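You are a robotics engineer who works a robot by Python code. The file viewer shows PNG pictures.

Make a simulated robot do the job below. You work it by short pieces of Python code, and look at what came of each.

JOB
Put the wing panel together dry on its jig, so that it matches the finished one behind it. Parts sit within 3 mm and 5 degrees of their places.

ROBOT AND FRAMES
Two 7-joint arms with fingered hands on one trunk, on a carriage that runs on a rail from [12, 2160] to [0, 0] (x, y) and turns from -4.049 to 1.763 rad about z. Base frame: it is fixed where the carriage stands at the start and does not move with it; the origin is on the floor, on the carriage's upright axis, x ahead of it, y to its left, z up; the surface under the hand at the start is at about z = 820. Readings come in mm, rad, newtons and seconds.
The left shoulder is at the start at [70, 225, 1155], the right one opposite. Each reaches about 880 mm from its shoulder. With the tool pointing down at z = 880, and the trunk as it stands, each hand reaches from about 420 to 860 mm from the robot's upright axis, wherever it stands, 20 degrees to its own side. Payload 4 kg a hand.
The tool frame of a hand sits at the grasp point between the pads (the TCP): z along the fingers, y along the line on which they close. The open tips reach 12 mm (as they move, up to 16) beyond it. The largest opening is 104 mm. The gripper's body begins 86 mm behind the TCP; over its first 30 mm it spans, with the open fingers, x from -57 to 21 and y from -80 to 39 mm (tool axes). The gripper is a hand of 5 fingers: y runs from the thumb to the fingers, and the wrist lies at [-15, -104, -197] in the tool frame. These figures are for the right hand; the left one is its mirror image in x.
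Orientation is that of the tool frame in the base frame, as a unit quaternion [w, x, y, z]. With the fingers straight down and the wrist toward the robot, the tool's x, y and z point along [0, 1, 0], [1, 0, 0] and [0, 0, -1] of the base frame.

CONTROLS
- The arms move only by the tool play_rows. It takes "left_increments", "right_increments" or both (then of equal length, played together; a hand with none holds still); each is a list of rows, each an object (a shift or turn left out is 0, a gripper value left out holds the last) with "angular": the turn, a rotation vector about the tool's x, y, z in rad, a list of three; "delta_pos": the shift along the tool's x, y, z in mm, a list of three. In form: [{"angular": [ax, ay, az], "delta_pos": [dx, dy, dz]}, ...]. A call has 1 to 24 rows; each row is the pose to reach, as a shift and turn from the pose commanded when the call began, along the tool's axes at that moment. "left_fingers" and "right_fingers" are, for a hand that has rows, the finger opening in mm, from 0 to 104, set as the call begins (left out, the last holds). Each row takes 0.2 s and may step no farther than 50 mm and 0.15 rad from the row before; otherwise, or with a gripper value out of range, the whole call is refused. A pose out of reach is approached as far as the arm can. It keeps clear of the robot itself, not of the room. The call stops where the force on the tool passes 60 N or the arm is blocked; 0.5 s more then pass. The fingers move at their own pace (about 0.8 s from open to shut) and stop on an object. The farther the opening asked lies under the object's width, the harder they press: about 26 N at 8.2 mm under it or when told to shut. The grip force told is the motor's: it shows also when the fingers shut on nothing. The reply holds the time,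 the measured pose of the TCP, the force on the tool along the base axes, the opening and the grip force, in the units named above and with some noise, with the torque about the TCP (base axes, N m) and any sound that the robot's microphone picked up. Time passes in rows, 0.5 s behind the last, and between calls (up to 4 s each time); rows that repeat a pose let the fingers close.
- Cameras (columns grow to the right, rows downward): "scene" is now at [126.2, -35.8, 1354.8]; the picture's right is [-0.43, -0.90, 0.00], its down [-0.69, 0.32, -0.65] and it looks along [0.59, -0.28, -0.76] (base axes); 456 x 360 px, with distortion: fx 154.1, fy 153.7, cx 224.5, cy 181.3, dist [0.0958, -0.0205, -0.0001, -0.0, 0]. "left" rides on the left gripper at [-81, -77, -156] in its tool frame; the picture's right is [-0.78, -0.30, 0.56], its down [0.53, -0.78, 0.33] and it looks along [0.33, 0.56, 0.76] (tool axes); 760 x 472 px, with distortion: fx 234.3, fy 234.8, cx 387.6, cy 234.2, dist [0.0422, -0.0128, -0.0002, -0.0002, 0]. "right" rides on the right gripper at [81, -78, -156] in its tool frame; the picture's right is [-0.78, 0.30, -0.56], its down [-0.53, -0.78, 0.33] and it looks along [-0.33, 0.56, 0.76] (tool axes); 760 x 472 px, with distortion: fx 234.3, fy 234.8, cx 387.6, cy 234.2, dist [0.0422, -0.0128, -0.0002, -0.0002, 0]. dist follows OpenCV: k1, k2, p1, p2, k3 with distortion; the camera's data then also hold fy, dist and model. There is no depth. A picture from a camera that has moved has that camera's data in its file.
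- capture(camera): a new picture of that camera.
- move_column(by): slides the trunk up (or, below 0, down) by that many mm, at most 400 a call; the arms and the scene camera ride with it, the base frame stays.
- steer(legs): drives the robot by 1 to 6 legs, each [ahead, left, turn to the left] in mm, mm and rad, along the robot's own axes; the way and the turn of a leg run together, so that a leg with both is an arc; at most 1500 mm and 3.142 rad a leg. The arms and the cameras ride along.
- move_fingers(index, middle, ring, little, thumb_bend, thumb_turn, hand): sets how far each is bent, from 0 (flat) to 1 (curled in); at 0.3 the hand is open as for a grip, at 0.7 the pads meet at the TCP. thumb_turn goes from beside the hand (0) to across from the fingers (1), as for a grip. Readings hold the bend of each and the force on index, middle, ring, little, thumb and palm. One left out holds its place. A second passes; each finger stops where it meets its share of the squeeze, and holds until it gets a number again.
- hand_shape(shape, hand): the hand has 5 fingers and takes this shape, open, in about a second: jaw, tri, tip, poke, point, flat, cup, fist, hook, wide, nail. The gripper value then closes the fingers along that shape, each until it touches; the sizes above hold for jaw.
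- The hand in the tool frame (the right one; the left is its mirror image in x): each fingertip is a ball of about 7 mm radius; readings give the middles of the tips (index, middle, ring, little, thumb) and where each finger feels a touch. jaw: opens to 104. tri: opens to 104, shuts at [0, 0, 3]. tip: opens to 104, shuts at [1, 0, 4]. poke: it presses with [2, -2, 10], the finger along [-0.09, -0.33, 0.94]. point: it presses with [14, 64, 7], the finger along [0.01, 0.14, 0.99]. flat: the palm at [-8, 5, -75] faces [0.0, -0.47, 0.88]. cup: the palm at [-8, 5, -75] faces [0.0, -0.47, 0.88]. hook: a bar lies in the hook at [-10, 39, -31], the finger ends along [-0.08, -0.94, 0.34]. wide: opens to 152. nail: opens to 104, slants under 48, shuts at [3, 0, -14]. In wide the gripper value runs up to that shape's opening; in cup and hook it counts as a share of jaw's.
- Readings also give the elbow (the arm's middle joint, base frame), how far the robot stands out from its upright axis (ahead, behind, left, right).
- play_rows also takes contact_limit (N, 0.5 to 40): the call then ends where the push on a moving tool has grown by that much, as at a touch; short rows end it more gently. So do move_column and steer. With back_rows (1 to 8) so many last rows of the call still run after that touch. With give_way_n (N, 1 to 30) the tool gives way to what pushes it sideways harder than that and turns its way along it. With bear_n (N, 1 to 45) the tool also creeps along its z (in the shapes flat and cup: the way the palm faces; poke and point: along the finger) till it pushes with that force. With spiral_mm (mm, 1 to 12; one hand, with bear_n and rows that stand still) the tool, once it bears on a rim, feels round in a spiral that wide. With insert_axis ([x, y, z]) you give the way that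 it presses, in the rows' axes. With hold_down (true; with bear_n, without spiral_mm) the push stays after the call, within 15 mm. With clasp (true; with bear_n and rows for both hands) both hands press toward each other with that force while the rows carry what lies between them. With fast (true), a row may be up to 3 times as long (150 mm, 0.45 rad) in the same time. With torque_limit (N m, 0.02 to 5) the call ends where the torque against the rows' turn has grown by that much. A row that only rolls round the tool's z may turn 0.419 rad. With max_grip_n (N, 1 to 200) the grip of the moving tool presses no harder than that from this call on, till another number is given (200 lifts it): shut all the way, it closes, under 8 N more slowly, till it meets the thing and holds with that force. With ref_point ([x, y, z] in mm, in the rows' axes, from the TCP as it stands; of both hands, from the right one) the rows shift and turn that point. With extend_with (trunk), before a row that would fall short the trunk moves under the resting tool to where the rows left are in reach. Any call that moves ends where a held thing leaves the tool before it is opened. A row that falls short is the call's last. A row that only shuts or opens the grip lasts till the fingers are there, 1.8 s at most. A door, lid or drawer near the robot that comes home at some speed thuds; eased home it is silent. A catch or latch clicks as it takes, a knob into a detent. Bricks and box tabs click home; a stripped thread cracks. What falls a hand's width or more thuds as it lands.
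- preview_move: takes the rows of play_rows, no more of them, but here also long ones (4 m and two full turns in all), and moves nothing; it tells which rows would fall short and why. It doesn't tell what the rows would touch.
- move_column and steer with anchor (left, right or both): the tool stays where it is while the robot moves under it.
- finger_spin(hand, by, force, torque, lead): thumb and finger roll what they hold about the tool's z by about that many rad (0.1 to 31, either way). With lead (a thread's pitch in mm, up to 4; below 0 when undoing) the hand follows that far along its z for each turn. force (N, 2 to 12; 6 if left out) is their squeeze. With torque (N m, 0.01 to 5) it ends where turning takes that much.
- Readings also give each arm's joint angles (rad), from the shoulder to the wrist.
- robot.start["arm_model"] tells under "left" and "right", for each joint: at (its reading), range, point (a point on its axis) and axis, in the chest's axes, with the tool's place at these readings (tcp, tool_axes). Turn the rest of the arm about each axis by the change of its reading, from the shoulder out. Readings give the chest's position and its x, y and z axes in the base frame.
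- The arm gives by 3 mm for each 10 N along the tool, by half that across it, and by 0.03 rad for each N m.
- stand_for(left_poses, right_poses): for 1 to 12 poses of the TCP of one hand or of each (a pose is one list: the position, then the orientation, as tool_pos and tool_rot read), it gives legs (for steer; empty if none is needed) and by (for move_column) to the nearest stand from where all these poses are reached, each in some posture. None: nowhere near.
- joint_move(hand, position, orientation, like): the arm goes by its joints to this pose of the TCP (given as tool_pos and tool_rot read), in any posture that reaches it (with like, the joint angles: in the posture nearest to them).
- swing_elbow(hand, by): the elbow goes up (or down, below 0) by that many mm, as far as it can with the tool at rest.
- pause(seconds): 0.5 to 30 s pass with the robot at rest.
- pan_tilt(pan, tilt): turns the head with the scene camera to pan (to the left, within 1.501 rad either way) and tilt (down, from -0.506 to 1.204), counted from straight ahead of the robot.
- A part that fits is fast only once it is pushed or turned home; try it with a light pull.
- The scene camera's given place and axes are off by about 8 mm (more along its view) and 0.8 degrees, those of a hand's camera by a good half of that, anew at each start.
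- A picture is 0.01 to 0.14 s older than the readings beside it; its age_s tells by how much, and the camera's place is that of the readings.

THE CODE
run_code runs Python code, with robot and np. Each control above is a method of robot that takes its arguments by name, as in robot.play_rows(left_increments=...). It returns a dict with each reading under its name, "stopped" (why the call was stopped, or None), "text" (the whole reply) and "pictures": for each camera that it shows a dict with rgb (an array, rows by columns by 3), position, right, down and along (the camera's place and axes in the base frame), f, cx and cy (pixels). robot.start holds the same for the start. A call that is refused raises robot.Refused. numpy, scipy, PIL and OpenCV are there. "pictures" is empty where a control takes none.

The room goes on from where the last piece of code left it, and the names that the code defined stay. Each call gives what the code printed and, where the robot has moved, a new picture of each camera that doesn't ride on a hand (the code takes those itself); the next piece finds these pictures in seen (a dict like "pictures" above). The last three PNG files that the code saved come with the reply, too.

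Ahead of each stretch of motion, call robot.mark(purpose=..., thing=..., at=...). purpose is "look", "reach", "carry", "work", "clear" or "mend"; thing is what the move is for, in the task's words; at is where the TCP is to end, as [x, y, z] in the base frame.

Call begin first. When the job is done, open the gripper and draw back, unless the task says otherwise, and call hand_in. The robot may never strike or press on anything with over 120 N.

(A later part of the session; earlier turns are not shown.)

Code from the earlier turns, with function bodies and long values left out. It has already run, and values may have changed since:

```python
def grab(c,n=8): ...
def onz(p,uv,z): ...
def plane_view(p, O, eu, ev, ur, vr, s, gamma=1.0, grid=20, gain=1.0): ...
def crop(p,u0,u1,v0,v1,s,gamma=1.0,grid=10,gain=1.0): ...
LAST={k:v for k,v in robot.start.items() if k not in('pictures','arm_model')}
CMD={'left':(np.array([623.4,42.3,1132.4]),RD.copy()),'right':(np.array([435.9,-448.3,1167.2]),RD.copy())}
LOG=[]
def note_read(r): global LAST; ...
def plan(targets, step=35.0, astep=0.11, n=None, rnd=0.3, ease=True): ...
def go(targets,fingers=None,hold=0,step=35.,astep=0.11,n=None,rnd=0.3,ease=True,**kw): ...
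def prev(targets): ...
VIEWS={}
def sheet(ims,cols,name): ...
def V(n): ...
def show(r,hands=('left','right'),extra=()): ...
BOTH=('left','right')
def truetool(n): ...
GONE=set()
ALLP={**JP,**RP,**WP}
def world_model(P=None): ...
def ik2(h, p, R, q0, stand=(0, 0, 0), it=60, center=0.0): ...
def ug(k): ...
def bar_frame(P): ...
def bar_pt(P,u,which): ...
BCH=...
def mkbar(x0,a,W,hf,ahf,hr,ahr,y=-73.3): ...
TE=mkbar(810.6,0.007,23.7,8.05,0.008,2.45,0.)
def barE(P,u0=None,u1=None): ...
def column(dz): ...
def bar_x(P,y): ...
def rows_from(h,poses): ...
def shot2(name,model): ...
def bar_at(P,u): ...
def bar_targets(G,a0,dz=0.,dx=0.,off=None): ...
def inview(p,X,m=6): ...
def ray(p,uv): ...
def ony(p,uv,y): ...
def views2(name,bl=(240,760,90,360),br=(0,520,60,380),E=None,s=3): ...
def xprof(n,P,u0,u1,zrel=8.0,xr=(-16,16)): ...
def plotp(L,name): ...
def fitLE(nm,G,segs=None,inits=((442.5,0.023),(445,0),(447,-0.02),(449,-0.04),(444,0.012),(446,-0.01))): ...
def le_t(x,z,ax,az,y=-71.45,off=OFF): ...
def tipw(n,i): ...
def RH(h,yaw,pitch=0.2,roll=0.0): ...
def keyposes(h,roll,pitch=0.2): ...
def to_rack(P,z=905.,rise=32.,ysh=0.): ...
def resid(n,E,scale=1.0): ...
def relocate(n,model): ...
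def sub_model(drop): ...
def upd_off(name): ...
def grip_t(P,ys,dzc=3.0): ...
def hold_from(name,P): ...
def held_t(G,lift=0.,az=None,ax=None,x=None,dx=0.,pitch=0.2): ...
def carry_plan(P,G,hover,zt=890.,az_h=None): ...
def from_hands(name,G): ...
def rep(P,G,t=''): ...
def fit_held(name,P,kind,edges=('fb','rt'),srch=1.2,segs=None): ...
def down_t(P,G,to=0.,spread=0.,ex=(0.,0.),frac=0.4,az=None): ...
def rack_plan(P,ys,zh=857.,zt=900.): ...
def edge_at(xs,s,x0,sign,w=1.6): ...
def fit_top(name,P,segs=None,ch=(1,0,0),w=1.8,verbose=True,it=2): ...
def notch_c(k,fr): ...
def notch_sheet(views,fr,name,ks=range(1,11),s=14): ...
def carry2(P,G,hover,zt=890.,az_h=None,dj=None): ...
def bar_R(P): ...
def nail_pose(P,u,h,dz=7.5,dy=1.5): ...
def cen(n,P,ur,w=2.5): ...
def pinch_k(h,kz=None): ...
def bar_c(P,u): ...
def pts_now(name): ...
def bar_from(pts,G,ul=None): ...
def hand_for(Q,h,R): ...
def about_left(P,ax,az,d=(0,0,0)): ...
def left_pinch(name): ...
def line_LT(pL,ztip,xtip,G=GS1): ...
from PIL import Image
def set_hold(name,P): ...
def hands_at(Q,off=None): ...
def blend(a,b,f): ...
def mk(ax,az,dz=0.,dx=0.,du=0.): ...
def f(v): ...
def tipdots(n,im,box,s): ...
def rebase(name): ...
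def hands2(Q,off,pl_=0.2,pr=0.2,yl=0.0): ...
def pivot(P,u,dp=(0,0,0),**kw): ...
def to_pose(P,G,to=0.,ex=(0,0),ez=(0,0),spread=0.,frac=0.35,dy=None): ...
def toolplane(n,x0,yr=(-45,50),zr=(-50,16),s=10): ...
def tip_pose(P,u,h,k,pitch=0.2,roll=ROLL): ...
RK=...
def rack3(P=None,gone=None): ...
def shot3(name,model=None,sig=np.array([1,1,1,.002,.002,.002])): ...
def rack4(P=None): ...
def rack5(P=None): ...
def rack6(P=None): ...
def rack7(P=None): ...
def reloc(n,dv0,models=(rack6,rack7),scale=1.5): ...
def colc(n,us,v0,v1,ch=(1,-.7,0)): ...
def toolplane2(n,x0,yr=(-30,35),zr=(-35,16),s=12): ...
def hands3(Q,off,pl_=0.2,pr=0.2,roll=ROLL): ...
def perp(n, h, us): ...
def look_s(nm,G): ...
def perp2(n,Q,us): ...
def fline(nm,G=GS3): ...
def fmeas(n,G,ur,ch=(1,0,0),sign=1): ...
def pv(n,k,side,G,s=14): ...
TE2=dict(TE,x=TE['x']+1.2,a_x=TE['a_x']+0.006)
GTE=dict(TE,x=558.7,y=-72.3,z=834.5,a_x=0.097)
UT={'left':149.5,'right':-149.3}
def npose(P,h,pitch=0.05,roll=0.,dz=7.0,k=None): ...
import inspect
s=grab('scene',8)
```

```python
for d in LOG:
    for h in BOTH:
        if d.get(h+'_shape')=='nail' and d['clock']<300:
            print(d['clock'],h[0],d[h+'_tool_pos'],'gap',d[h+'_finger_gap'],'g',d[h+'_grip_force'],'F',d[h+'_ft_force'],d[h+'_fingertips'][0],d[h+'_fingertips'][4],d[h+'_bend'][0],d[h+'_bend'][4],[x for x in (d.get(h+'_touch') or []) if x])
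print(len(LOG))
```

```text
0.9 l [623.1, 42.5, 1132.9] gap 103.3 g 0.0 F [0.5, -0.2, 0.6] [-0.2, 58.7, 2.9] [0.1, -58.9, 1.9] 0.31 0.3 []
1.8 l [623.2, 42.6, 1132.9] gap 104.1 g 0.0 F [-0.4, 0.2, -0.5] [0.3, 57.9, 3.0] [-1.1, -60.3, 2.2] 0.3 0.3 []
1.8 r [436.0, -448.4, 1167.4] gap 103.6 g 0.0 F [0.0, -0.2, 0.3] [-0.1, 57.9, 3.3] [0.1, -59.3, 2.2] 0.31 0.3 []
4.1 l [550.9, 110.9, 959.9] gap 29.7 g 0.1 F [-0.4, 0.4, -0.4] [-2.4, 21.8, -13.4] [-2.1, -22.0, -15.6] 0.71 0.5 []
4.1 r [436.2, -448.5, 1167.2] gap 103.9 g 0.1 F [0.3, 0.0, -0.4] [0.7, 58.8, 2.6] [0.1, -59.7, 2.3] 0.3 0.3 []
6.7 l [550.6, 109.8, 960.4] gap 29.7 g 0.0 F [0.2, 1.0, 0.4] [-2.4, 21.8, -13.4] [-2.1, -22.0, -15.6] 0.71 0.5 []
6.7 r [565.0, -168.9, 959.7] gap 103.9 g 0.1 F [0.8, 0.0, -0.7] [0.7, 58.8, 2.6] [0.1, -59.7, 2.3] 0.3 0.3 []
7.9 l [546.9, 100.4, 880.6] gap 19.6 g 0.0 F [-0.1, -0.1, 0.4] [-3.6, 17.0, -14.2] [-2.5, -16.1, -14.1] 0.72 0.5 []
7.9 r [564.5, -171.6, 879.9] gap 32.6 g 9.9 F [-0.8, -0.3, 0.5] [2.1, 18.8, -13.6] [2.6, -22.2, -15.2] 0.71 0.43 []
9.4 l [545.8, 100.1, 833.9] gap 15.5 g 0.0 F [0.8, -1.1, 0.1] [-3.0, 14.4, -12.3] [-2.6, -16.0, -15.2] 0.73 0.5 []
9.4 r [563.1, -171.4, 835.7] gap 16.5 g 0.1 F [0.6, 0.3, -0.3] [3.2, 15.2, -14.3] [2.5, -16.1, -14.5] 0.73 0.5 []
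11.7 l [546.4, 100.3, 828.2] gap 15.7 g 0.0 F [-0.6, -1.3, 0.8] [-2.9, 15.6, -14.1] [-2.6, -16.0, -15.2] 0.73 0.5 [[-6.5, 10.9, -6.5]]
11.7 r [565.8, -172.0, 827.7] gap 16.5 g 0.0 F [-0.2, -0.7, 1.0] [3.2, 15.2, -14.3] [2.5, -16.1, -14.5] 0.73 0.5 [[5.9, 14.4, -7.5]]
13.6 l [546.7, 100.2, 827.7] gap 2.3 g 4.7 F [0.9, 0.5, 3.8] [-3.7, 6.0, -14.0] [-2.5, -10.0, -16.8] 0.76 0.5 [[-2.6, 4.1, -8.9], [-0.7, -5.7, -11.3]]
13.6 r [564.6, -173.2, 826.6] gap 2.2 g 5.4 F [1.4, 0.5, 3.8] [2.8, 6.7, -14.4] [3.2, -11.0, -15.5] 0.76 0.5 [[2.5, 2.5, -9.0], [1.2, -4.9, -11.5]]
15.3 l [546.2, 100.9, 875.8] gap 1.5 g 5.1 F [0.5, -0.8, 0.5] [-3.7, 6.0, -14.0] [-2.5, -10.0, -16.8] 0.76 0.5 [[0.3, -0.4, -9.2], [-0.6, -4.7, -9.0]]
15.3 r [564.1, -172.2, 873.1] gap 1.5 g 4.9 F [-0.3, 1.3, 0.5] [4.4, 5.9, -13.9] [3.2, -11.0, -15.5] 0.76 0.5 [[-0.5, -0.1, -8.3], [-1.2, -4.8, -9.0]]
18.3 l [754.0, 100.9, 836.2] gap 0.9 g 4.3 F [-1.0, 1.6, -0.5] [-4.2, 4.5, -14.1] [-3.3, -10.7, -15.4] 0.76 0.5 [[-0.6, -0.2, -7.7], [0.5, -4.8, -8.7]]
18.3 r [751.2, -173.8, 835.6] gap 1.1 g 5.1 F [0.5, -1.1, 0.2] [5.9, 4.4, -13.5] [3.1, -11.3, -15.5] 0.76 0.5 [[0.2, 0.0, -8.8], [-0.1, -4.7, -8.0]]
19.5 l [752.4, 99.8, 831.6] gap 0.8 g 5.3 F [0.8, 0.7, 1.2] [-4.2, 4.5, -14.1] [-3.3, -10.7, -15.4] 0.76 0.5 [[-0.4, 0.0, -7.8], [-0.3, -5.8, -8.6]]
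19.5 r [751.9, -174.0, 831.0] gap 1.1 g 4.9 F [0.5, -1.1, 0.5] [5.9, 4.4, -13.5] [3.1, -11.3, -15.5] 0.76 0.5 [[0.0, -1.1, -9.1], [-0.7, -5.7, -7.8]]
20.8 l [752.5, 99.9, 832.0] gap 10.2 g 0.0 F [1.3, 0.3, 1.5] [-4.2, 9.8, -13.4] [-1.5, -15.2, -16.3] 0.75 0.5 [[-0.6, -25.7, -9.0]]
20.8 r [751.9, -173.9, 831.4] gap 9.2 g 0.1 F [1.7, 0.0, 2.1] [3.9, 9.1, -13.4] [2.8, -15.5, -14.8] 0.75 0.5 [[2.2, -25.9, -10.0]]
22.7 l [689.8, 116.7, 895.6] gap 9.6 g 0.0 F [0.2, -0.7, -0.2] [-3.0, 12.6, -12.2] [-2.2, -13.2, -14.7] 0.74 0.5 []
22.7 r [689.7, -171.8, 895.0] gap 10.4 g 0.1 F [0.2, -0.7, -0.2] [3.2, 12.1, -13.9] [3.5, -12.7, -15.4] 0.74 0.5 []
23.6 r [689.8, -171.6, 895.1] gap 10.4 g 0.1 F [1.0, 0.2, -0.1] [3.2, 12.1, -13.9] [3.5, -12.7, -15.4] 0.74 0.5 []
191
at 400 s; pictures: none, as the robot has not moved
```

```python
rebase('x8')
T={}
for h in BOTH:
    p,R=CMD[h]; R2=RH(h,-0.03,0.12,-0.03)
    T[h]=[(np.array([p[0],p[1],890. if h=='left' else 897.]),R),(np.array([p[0]+14,p[1]+(-12 if h=='left' else -8),925.]),R2)]
for dz in (-80,-100,-120):
    for h in BOTH:
        q=LAST[h+'_joint angles']; out=[]
        p,R=npose(TE2,h)
        for nm,(pp,RR) in dict(hi=(p+[0,0,35],R),pick=(p,R),lift=(p+[0,0,60],R),over=(npose(GTE,h,roll=0.11)[0]+[0,0,60],npose(GTE,h,roll=0.11)[1]),place=npose(GTE,h,roll=0.11)).items():
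            q,err,el,mg=ik2(h,pp,RR,q,stand=(0,0,40+dz),center=0.2); out.append(f'{nm} e{err:.1f} m{mg:.2f} elz{el[2]:.0f}')
        print(dz,h,' | '.join(out),q.round(2))
prev(plan(T,step=20))
```

```text
-80 left hi e0.0 m0.39 elz1062 | pick e0.0 m0.29 elz1053 | lift e0.0 m0.42 elz1079 | over e0.0 m0.53 elz1031 | place e0.0 m0.63 elz1004 [ 1.17  0.57 -1.3   1.78  0.81 -1.38  1.08]
-80 right hi e0.0 m0.23 elz1066 | pick e0.0 m0.25 elz1067 | lift e0.0 m0.27 elz1106 | over e0.0 m0.51 elz1141 | place e0.0 m0.54 elz1117 [ 1.61  0.96 -1.88  1.97 -2.18  1.08 -1.81]
-100 left hi e0.0 m0.41 elz1050 | pick e0.0 m0.36 elz1039 | lift e0.0 m0.43 elz1068 | over e0.0 m0.51 elz1027 | place e0.0 m0.61 elz999 [ 1.22  0.58 -1.31  1.79  0.85 -1.39  1.09]
-100 right hi e0.0 m0.23 elz1055 | pick e0.0 m0.26 elz1056 | lift e0.0 m0.27 elz1095 | over e0.0 m0.51 elz1126 | place e0.0 m0.53 elz1104 [ 1.64  0.97 -1.85  1.98 -2.14  1.11 -1.84]
-120 left hi e0.0 m0.41 elz1039 | pick e0.0 m0.40 elz1027 | lift e0.0 m0.42 elz1058 | over e0.0 m0.51 elz1026 | place e0.0 m0.60 elz997 [ 1.29  0.59 -1.33  1.8   0.91 -1.4   1.11]
-120 right hi e0.0 m0.23 elz1044 | pick e0.0 m0.26 elz1045 | lift e0.0 m0.26 elz1084 | over e0.0 m0.51 elz1112 | place e0.0 m0.52 elz1090 [ 1.67  0.98 -1.82  1.99 -2.09  1.15 -1.86]
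every row is in reach
left fingertips at the last pose, as now bent (base frame): [[515.0, 113.0, 921.0], [496.0, 129.0, 971.0], [494.0, 147.0, 977.0], [492.0, 160.0, 981.0], [486.0, 114.0, 921.0]]
right fingertips at the last pose, as now bent (base frame): [[501.0, -182.0, 923.0], [482.0, -196.0, 972.0], [477.0, -214.0, 978.0], [476.0, -225.0, 983.0], [472.0, -182.0, 923.0]]
at 400 s; pictures: scene
```

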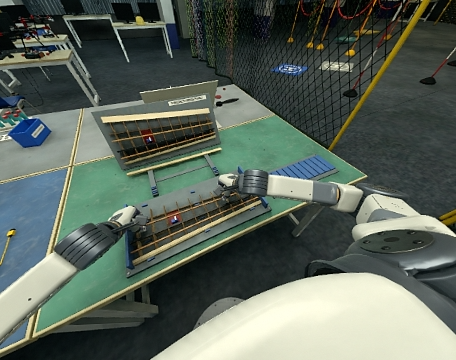

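```python
robot.mark(purpose='clear',thing='rear stringer',at=[float(v) for v in T['left'][-1][0].round(0)])
r=go(T,step=16)
shot2('w0',world_model); views2('w0',bl=(240,760,60,420),br=(0,560,60,440))
```

```text
t 401.2 stopped: None
  left [499.9, 115.0, 924.1] cmd [500.7 115.6 925. ] rot [-0.004  0.003 -0.001] F [-0.3, 0.1, 0.7] T [-0.01, 0.0, 0.02] gap 13.4 grip 0.1 ff [0.1, 0.0, 0.0, 0.0, 0.1, 0.0]
  right [486.9, -182.6, 925.1] cmd [ 486.  -182.3  925. ] rot [0.004 0.005 0.002] F [0.4, 1.0, 0.3] T [-0.02, -0.01, -0.03] gap 12.7 grip 0.2 ff [0.1, 0.0, 0.0, 0.1, 0.0, 0.1]
w0 left cam in tool [ -81.4  -78.2 -155.8] cam-cmd [ -81.2  -78.6 -155.4] [0.6657 0.6726 2.5066]
w0 right cam in tool [  82.5  -78.4 -155.8] cam-cmd [  81.6  -76.7 -156.6] [ 0.667  -0.6713 -2.5098]
w0_l dv [0.  1.6 0.6] [0.9 1.  0.7] tool [499.28 115.26 923.2 ] -cmd [-1.45 -0.33 -1.8 ] [-0.0032 -0.0007 -0.0022] edges 29 med 0.16
w0_r dv [0.3 1.2 0.1] [-0.7  0.9 -0.6] tool [ 486.38 -182.03  924.91] -cmd [ 0.43  0.28 -0.09] [ 0.0052 -0.0004  0.0007] edges 35 med 0.15
at 401 s; pictures: scene, a.png, b.png
```

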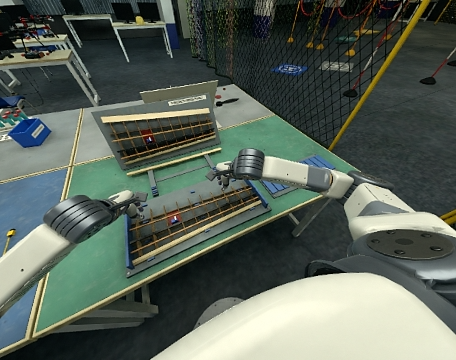

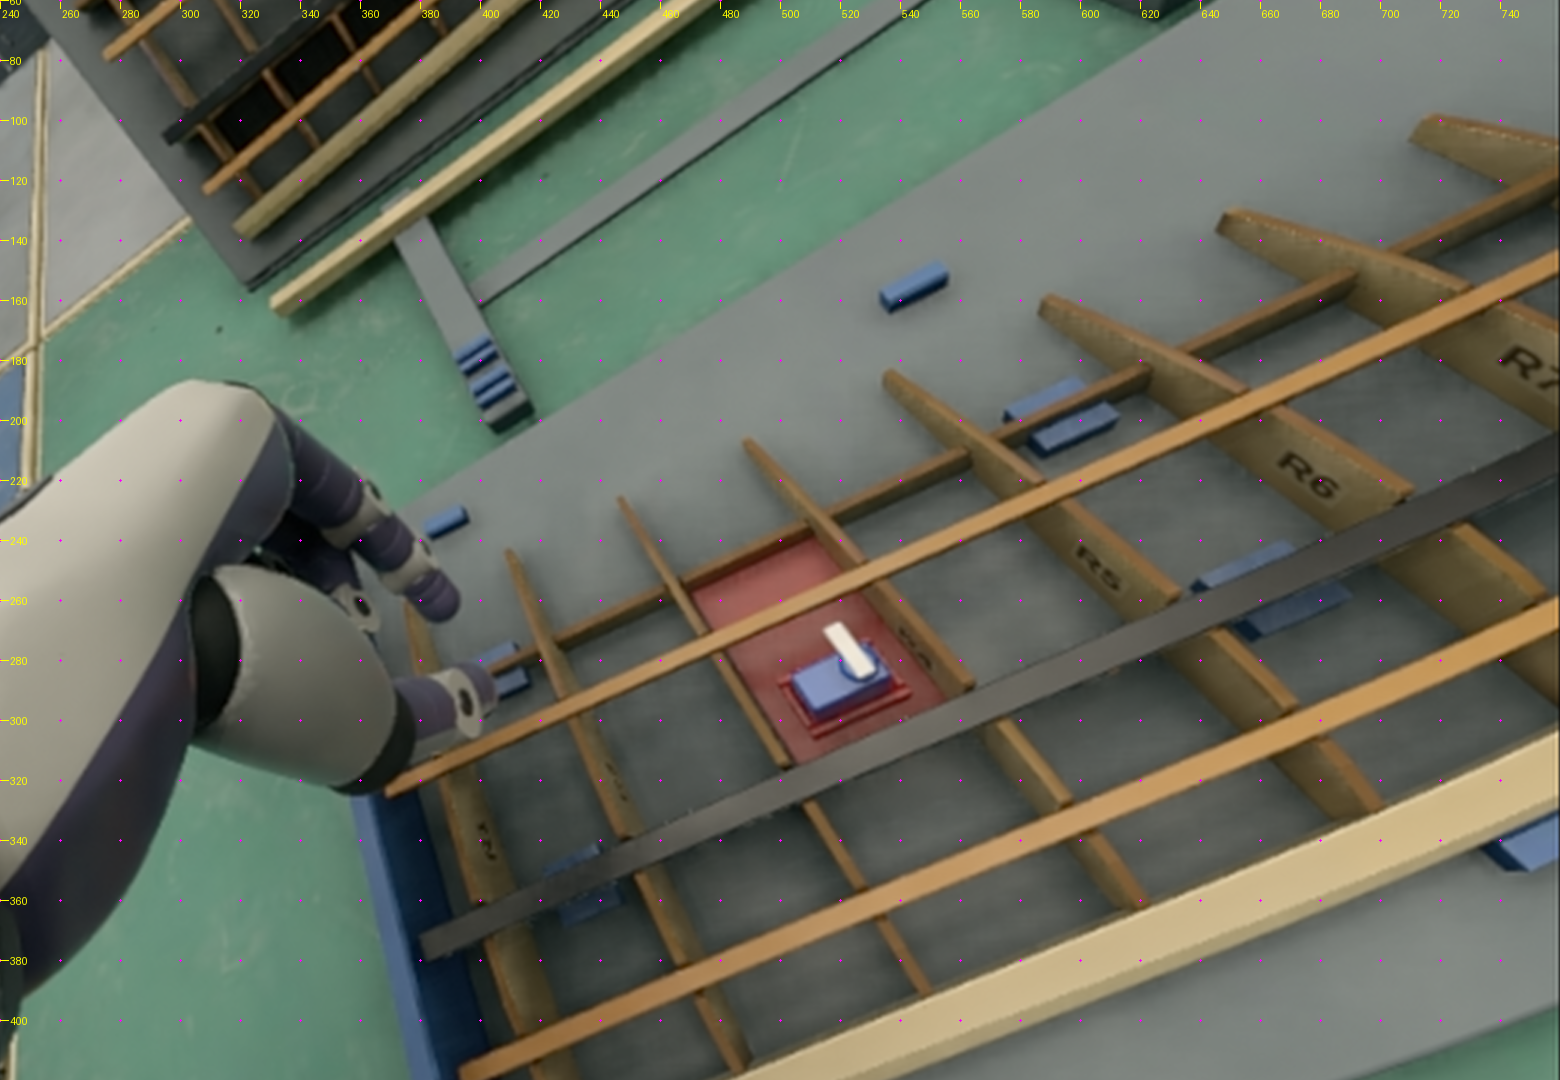

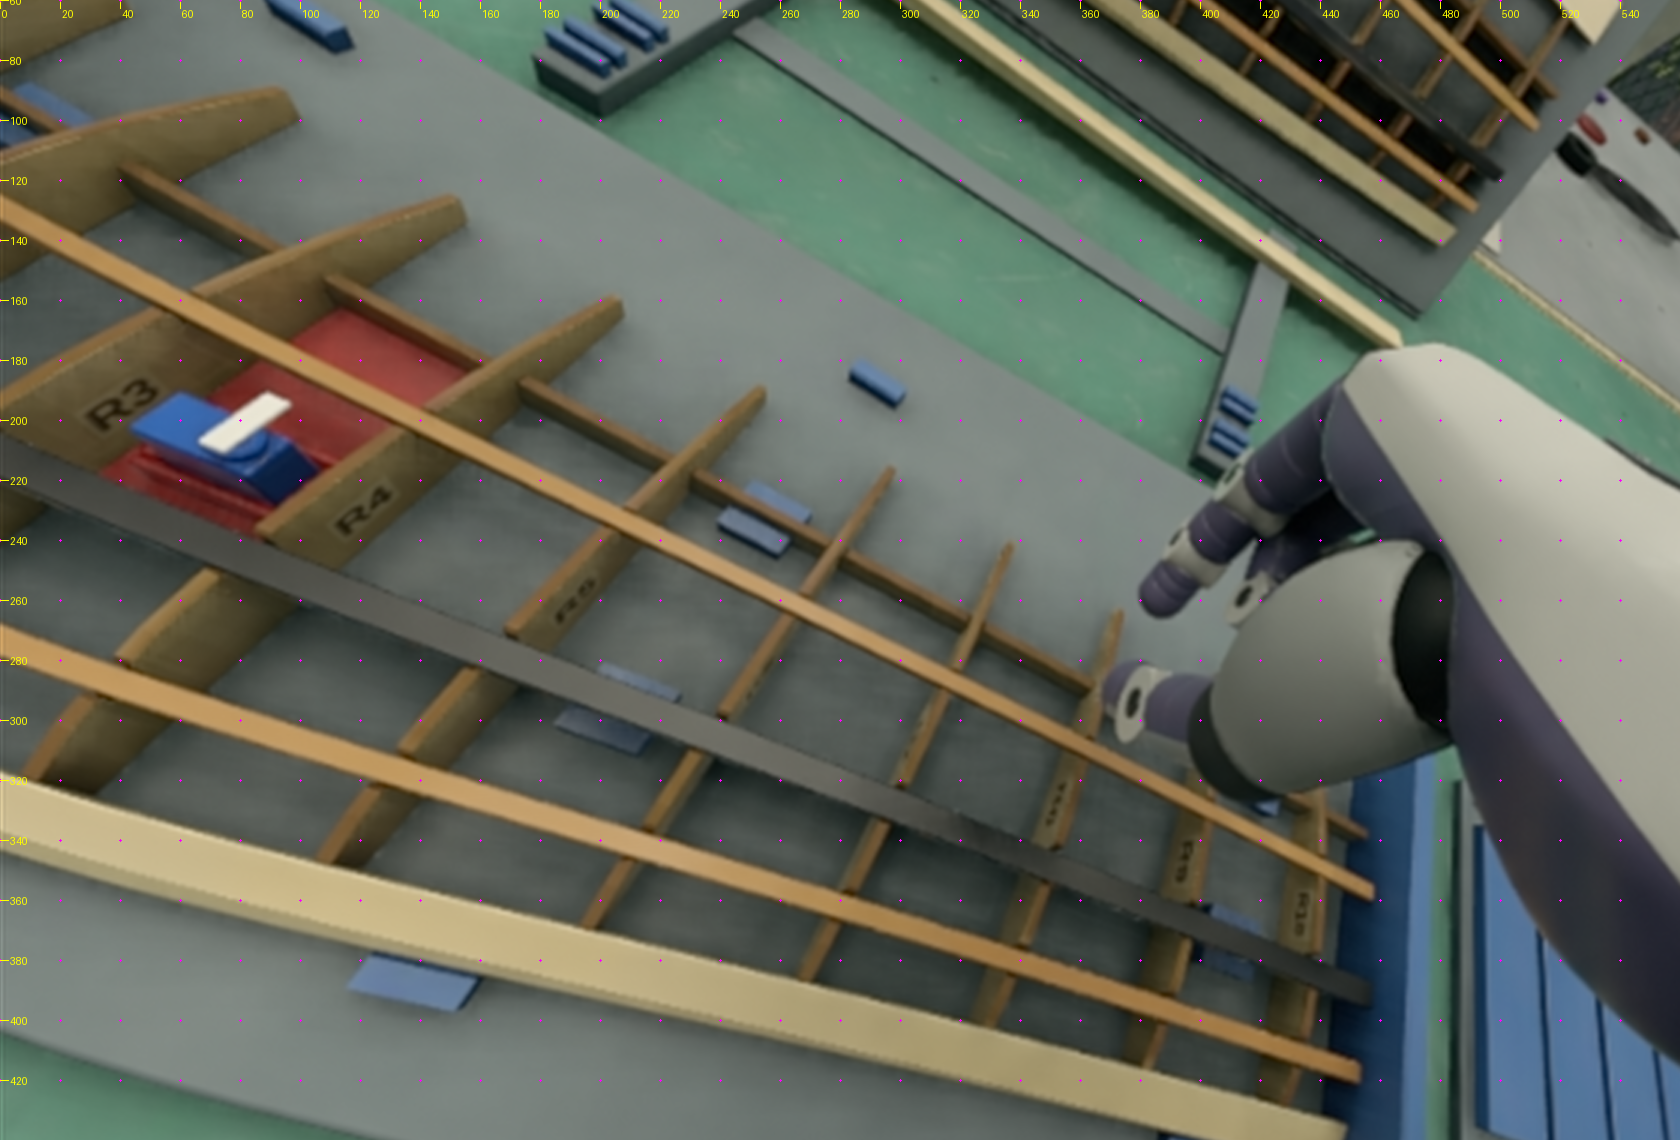

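```python
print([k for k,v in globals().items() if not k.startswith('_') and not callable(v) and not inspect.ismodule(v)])
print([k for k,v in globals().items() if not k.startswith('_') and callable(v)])
sheet([crop(V('w0_l'),240,560,0,200,3,gamma=0.8,grid=20),crop(V('w0_r'),220,540,0,200,3,gamma=0.8,grid=20)],2,'a.png')
```

```text
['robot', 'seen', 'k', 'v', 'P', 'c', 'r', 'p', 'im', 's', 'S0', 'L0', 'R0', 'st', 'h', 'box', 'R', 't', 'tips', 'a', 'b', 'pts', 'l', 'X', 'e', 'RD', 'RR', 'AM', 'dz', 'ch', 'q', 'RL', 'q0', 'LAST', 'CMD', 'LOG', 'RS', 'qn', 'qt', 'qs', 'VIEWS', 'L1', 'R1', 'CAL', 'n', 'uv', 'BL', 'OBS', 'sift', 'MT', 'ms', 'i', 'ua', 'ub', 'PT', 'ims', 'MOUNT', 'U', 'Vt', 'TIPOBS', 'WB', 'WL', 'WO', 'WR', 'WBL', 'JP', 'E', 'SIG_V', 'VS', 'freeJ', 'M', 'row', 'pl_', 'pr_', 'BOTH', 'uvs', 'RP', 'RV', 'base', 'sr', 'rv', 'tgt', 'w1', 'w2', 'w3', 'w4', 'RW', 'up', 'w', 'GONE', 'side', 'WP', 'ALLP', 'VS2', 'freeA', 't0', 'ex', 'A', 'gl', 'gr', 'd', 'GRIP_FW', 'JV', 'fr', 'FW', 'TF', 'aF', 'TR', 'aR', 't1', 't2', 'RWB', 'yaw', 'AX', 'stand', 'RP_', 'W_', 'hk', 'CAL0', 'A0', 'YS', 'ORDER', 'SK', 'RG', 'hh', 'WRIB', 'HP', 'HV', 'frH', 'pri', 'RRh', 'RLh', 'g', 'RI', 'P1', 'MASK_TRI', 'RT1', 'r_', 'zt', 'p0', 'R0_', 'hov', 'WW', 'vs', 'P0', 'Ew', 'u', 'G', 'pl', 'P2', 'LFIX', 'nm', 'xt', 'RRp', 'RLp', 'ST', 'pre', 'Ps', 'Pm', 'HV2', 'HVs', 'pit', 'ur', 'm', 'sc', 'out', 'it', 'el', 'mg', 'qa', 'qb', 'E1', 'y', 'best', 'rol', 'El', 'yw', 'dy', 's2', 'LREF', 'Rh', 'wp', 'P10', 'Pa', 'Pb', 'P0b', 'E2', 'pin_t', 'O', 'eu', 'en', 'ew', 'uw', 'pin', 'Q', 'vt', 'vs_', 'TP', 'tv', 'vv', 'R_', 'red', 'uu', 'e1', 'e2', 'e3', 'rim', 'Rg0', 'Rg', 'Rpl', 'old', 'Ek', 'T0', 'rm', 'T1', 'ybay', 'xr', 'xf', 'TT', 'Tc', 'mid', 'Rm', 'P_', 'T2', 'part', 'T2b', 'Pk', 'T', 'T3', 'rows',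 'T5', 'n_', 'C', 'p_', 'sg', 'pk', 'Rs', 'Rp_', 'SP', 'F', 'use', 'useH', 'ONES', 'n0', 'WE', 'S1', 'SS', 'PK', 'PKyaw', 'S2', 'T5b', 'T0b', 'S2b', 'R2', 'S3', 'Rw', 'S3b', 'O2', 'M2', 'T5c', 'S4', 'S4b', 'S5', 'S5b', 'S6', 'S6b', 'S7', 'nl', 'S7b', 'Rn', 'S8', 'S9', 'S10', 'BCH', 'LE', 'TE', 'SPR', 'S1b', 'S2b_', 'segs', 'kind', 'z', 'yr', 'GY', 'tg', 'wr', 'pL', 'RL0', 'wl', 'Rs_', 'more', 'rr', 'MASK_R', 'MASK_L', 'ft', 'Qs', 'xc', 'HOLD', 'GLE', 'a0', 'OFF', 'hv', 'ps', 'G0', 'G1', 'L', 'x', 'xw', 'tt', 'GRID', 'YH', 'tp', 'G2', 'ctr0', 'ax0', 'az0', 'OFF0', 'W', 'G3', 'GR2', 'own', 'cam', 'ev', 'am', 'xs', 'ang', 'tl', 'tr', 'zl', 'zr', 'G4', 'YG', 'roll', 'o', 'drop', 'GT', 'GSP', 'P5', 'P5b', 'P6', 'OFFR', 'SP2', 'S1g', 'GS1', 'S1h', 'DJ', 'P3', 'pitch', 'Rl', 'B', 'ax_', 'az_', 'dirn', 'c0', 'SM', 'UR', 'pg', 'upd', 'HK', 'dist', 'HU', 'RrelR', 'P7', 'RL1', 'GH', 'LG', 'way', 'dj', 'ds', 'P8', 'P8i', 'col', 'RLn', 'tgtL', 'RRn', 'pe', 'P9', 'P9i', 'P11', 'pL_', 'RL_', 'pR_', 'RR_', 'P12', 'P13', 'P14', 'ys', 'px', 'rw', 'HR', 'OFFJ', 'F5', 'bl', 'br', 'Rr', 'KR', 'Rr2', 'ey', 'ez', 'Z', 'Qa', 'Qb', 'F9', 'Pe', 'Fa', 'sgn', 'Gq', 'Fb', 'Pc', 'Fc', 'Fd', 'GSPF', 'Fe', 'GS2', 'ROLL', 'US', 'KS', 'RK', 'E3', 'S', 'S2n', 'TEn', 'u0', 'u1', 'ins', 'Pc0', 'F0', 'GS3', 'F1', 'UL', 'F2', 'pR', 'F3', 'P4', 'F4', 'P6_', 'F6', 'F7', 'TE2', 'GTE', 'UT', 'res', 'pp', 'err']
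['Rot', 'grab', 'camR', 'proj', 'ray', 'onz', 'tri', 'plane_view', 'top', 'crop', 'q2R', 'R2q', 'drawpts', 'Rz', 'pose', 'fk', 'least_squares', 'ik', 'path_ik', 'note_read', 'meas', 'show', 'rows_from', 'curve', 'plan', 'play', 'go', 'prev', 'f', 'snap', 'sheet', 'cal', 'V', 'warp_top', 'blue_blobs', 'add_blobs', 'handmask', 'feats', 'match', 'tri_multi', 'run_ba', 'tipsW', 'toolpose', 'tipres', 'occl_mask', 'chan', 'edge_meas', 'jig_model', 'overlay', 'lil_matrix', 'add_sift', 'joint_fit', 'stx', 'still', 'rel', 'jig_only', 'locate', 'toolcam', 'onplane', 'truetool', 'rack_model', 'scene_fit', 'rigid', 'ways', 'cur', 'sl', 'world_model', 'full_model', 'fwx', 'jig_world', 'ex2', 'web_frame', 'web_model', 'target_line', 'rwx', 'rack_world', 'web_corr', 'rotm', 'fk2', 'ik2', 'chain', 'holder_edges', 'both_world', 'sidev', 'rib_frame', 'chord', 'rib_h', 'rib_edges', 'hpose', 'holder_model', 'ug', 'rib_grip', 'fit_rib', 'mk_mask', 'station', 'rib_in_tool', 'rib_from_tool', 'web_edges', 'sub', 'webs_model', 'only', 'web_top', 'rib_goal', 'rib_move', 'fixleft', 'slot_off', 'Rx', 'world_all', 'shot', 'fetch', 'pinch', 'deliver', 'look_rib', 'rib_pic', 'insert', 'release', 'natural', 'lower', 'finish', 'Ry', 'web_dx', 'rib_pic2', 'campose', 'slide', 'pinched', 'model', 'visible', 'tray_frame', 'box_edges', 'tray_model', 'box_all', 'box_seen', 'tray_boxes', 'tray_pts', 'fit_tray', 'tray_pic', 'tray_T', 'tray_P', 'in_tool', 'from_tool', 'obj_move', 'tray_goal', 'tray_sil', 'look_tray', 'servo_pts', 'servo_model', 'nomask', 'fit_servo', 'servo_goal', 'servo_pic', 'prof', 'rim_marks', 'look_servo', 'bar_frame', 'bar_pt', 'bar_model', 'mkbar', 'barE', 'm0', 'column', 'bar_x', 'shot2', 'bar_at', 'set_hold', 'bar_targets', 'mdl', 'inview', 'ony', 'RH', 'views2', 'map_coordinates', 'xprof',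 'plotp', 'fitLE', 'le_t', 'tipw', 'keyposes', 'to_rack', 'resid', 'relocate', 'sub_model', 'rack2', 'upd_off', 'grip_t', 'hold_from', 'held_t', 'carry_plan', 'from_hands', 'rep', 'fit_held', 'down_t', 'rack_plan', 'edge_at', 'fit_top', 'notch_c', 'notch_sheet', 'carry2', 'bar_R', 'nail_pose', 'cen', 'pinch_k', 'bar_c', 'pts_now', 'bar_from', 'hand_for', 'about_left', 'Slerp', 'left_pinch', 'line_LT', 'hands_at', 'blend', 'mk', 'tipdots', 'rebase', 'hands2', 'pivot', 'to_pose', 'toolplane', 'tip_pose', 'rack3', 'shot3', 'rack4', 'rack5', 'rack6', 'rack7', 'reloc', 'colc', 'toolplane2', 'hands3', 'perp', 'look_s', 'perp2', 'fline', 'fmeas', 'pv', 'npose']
at 401 s; pictures: a.png
```

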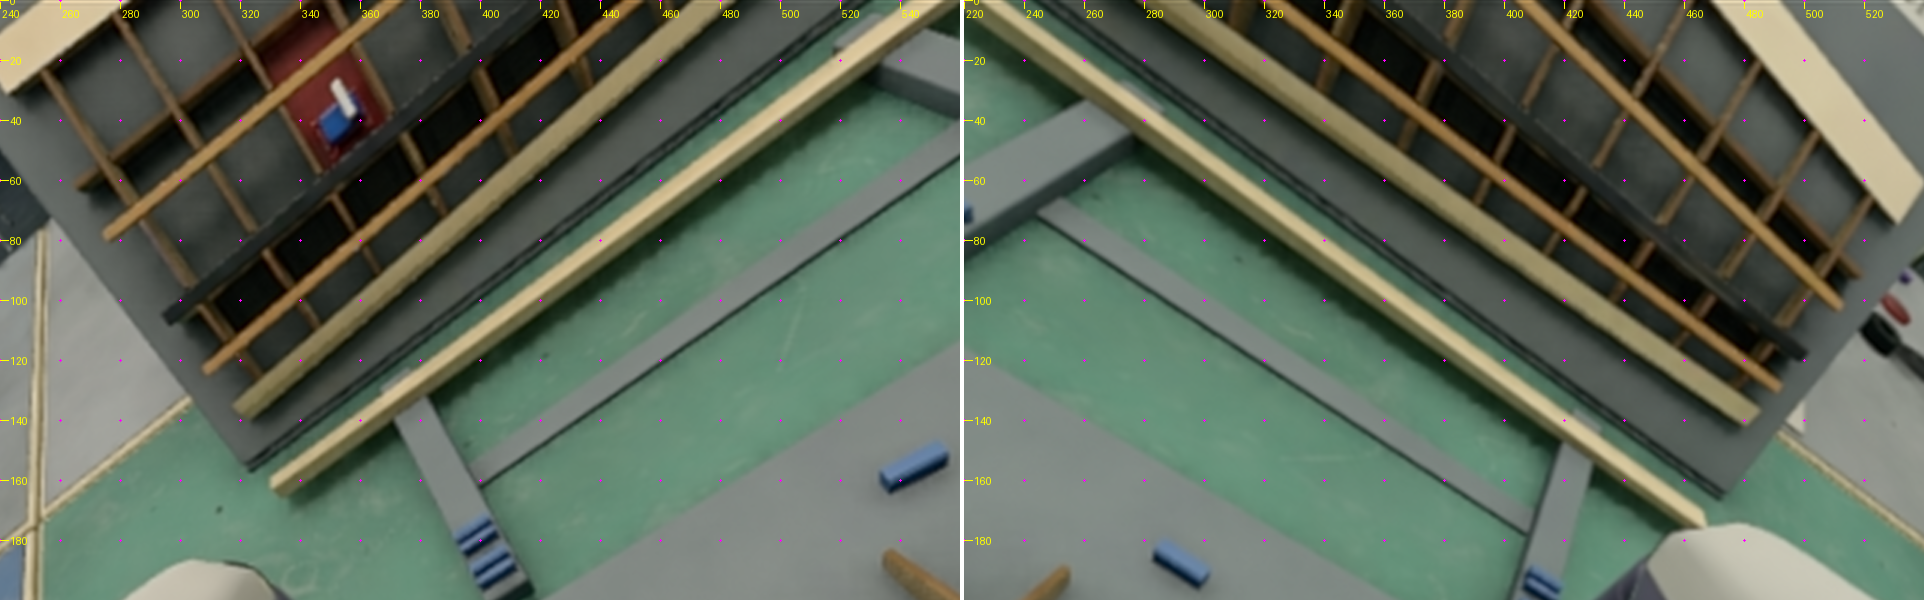

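```python
def on_y(p,uv,y):
    v=ray(p,np.array(uv,float)); return p['position']+v*(y-p['position'][1])/v[1]
pr=V('w0_r'); pl=V('w0_l')
for nm,uv in dict(LEa=(479,141),LEb=(485,137),st1=(492,129),sp=(500,119),st2=(512,102),rw=(518,92),TE=(531,74)).items(): print('tip',nm,on_y(pr,uv,-324.5).round(0))
for nm,uv in dict(LEa=(323,139),LEb=(318,135),st1=(308,123),sp=(295,106),st2=(275,79),rw=(266,62),TE=(242,31)).items(): print('root',nm,on_y(pl,uv,174).round(0))
print(onz(pl,np.array([323,157.]),822.4),onz(pr,np.array([472,166.]),822.4))
# servo horn seen by both
sheet([crop(V('w0_r'),0,400,0,100,3,gamma=0.8,grid=20)],1,'a.png')
```

```text
tip LEa [ 895. -324.  862.]
tip LEb [ 888. -324.  878.]
tip st1 [ 893. -324.  895.]
tip sp [ 902. -324.  914.]
tip st2 [ 923. -324.  941.]
tip rw [ 938. -324.  955.]
tip TE [ 957. -324.  982.]
root LEa [877. 174. 851.]
root LEb [869. 174. 867.]
root st1 [875. 174. 893.]
root sp [890. 174. 922.]
root st2 [914. 174. 964.]
root rw [950. 174. 981.]
root TE [ 967.  174. 1025.]
[872.23002719 200.00623991 822.4       ] [ 870.19730785 -346.35236011  822.4       ]
at 401 s; pictures: a.png
```

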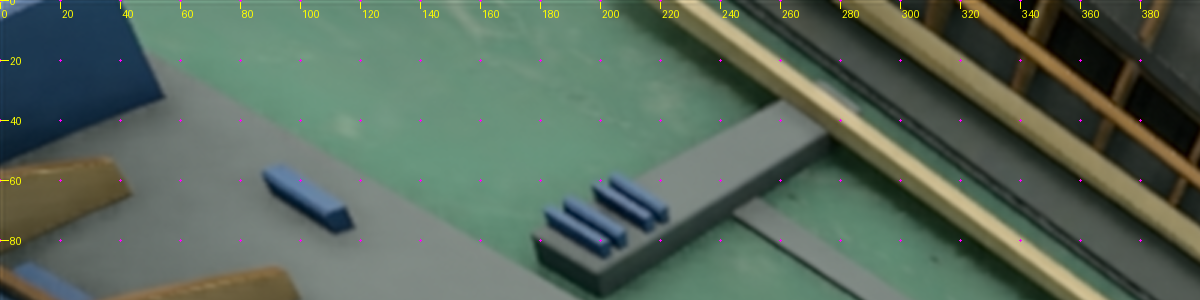

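```python
for n,p in VIEWS.items():
    if 'tips' in p and p['tips'][0][2]<-10 and p['tips'][4][2]<-10: print(n,p['tips'][0],p['tips'][4],p['tool'][0])
```

```text
h1_l [ -2.4  21.8 -13.4] [ -2.1 -22.  -15.6] [550.6 109.8 960.4]
h2_l [ -3.6  17.  -14.2] [ -2.5 -16.1 -14.1] [546.9 100.4 880.6]
h2_r [  2.1  18.8 -13.6] [  2.6 -22.2 -15.2] [ 564.5 -171.6  879.9]
g1_l [ -2.9  15.6 -14.1] [ -2.6 -16.  -15.2] [546.4 100.3 828.2]
g1_r [  3.2  15.2 -14.3] [  2.5 -16.1 -14.5] [ 565.8 -172.   827.7]
g2_l [ -3.7   6.  -14. ] [ -2.5 -10.  -16.8] [546.2 100.9 875.8]
g2_r [  4.4   5.9 -13.9] [  3.2 -11.  -15.5] [ 564.1 -172.2  873.1]
q4_r [  3.1  14.6 -14.1] [  1.6 -17.9 -15.3] [ 645.1 -173.6  857.1]
q5_r [  3.1  14.6 -14.1] [  2.4 -15.8 -15.3] [ 646.3 -169.7  838.6]
q6_r [  4.3   5.8 -13.8] [  3.3  -8.2 -15.5] [ 646.8 -169.6  836.4]
q7_r [  5.    6.4 -14.2] [  3.3 -10.  -15.6] [ 649.9 -173.1  856.4]
q8_r [  4.7   3.7 -14.1] [  3.5  -6.8 -16. ] [ 416.3 -179.1  871.5]
q9_r [  3.   16.6 -13.1] [  2.3 -15.4 -14. ] [ 412.5 -175.7  857.2]
q10_r [  3.   16.6 -13.1] [  2.3 -15.4 -14. ] [ 402.9 -176.7  843.6]
q11_r [  3.9   5.5 -14.1] [  2.8 -11.6 -16.2] [ 403.  -176.9  843.9]
q12_r [  4.8   4.9 -13.6] [  2.8 -11.6 -16.2] [ 416.  -176.4  848.9]
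q13_r [  4.8   4.9 -13.6] [  2.8 -11.6 -16.2] [ 416.8 -175.7  843.9]
q14_r [  2.3  18.2 -14.5] [  2.  -15.9 -15.4] [ 416.7 -175.4  844.4]
z0_r [  2.3  18.2 -14.5] [  2.  -15.9 -15.4] [ 416.7 -175.4  844.4]
z1_r [  3.1  16.  -13. ] [  2.  -15.9 -15.4] [ 417.2 -174.1  867.5]
at 401 s; pictures: none, as the robot has not moved
```

```python
def toolplane3(n,x0,yr=(-70,70),zr=(-90,10),s=6):
    p=VIEWS[n]; t,R=truetool(n)
    return plane_view(V(n),t+R[:,0]*x0,R[:,1],R[:,2],yr,zr,s,gamma=0.6,grid=10)
sheet([toolplane3('h1_l',-3),toolplane3('h1_l',-10),toolplane3('z1_r',3),toolplane3('w0_l',-3)],2,'a.png')
sheet([crop(V('h1_l'),280,460,160,340,5,gamma=0.7,grid=20),crop(V('z1_r'),320,500,160,340,5,gamma=0.7,grid=20)],2,'b.png')
```

```text
at 401 s; pictures: a.png, b.png
```

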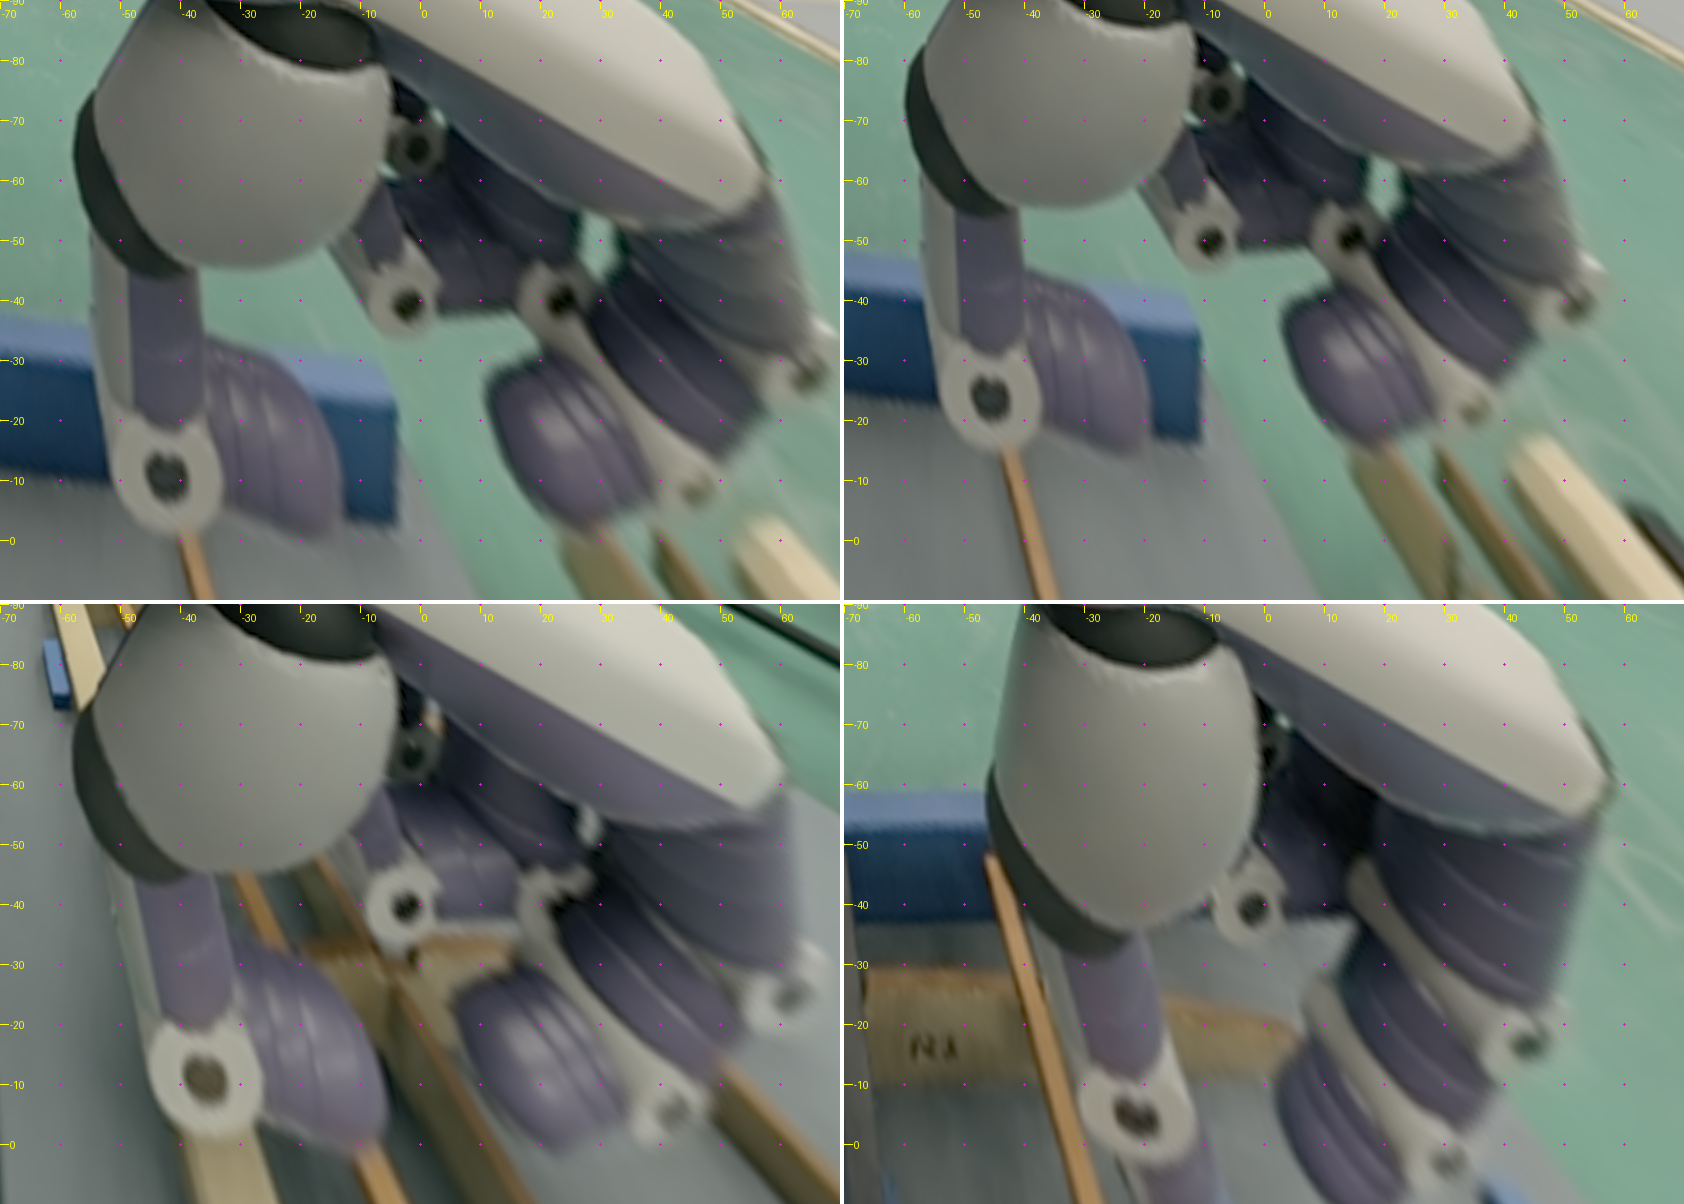

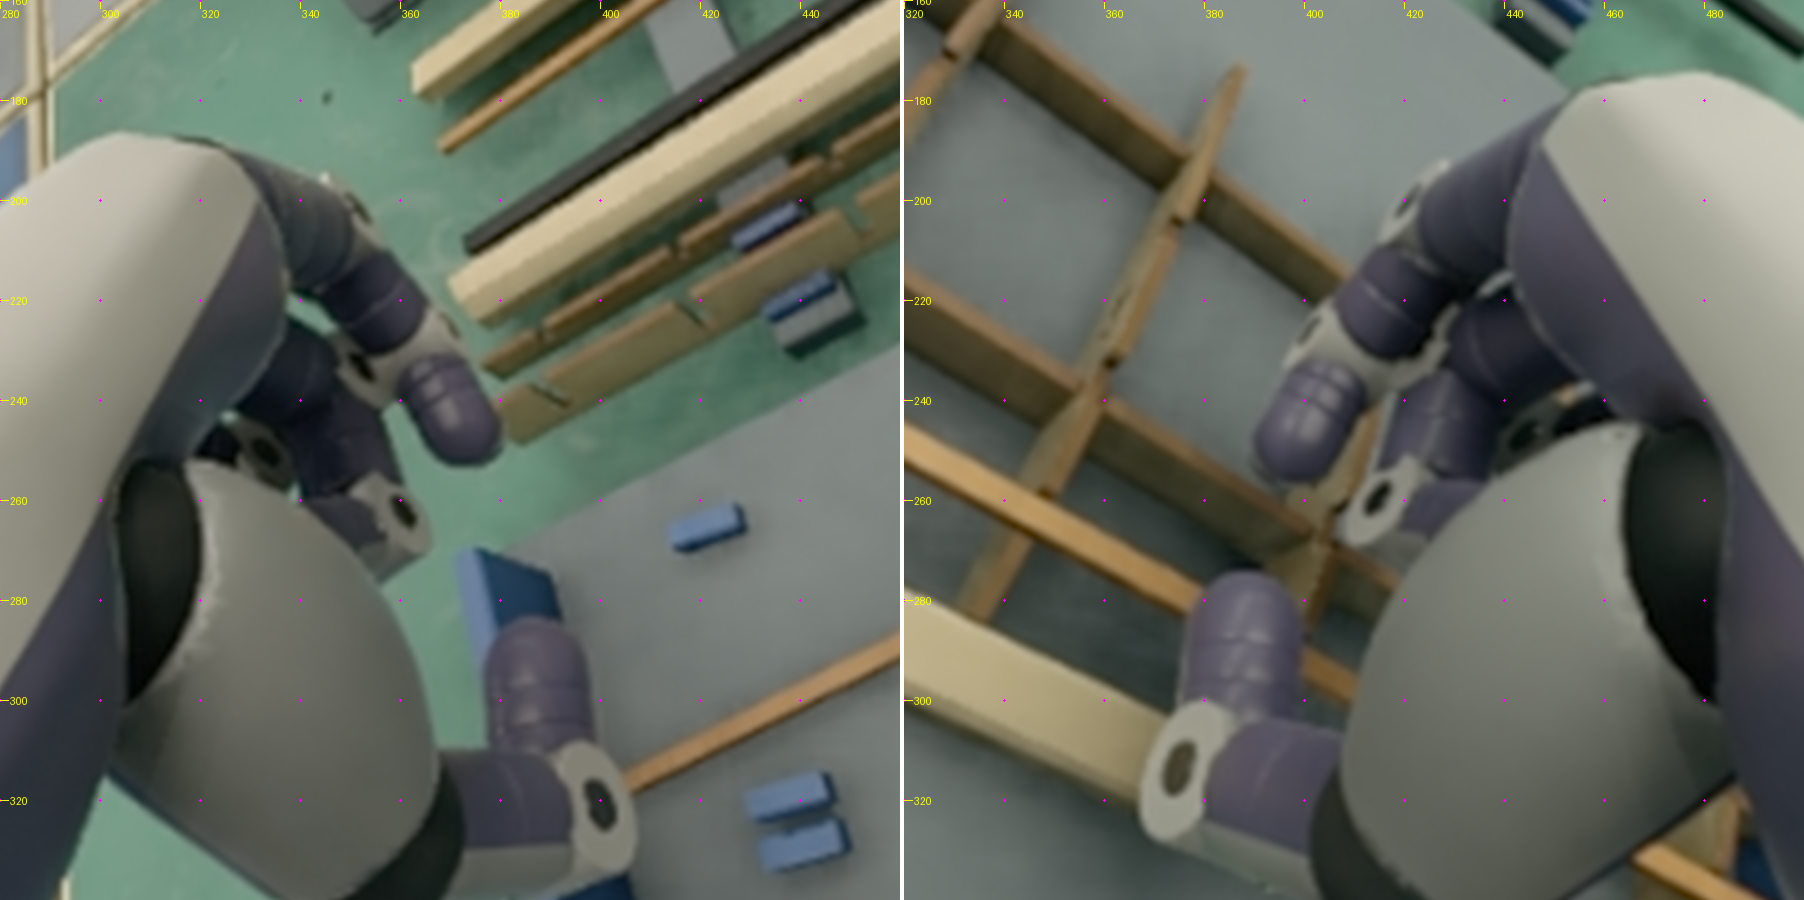

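```python
rebase('w0')
robot.mark(purpose='reach',thing='trailing edge',at=[812,77,828])
for h in BOTH:
    r=note_read(robot.hand_shape(shape='nail',hand=h))
show(r)
T={}
for h in BOTH:
    p,R=npose(TE2,h); T[h]=[(p+[-4,0,134],R)]
PL=plan(T,step=32); print(len(PL['left'])); prev(PL)
```

```text
t 403.0 stopped: None
  left [499.8, 114.9, 924.0] cmd [499.3 115.3 923.2] rot [-0.002  0.002 -0.002] F [-0.6, -0.5, -0.1] T [-0.05, -0.01, 0.03] gap 95.4 grip 0.1 ff [0.1, 0.1, 0.0, 0.0, 0.0, 0.0]
  right [486.8, -182.6, 925.2] cmd [ 486.4 -182.   924.9] rot [-0.002  0.002  0.001] F [0.2, -0.5, -0.4] T [-0.04, 0.03, 0.01] gap 98.1 grip 0.0 ff [0.0, 0.1, 0.0, 0.1, 0.1, 0.0]
14
every row is in reach
left fingertips at the last pose, as now bent (base frame): [[870.0, 79.0, 960.0], [809.0, 91.0, 1009.0], [806.0, 107.0, 1016.0], [804.0, 118.0, 1023.0], [752.0, 80.0, 961.0]]
right fingertips at the last pose, as now bent (base frame): [[865.0, -226.0, 961.0], [804.0, -236.0, 1010.0], [800.0, -253.0, 1017.0], [798.0, -265.0, 1024.0], [748.0, -225.0, 961.0]]
at 403 s; pictures: scene
```

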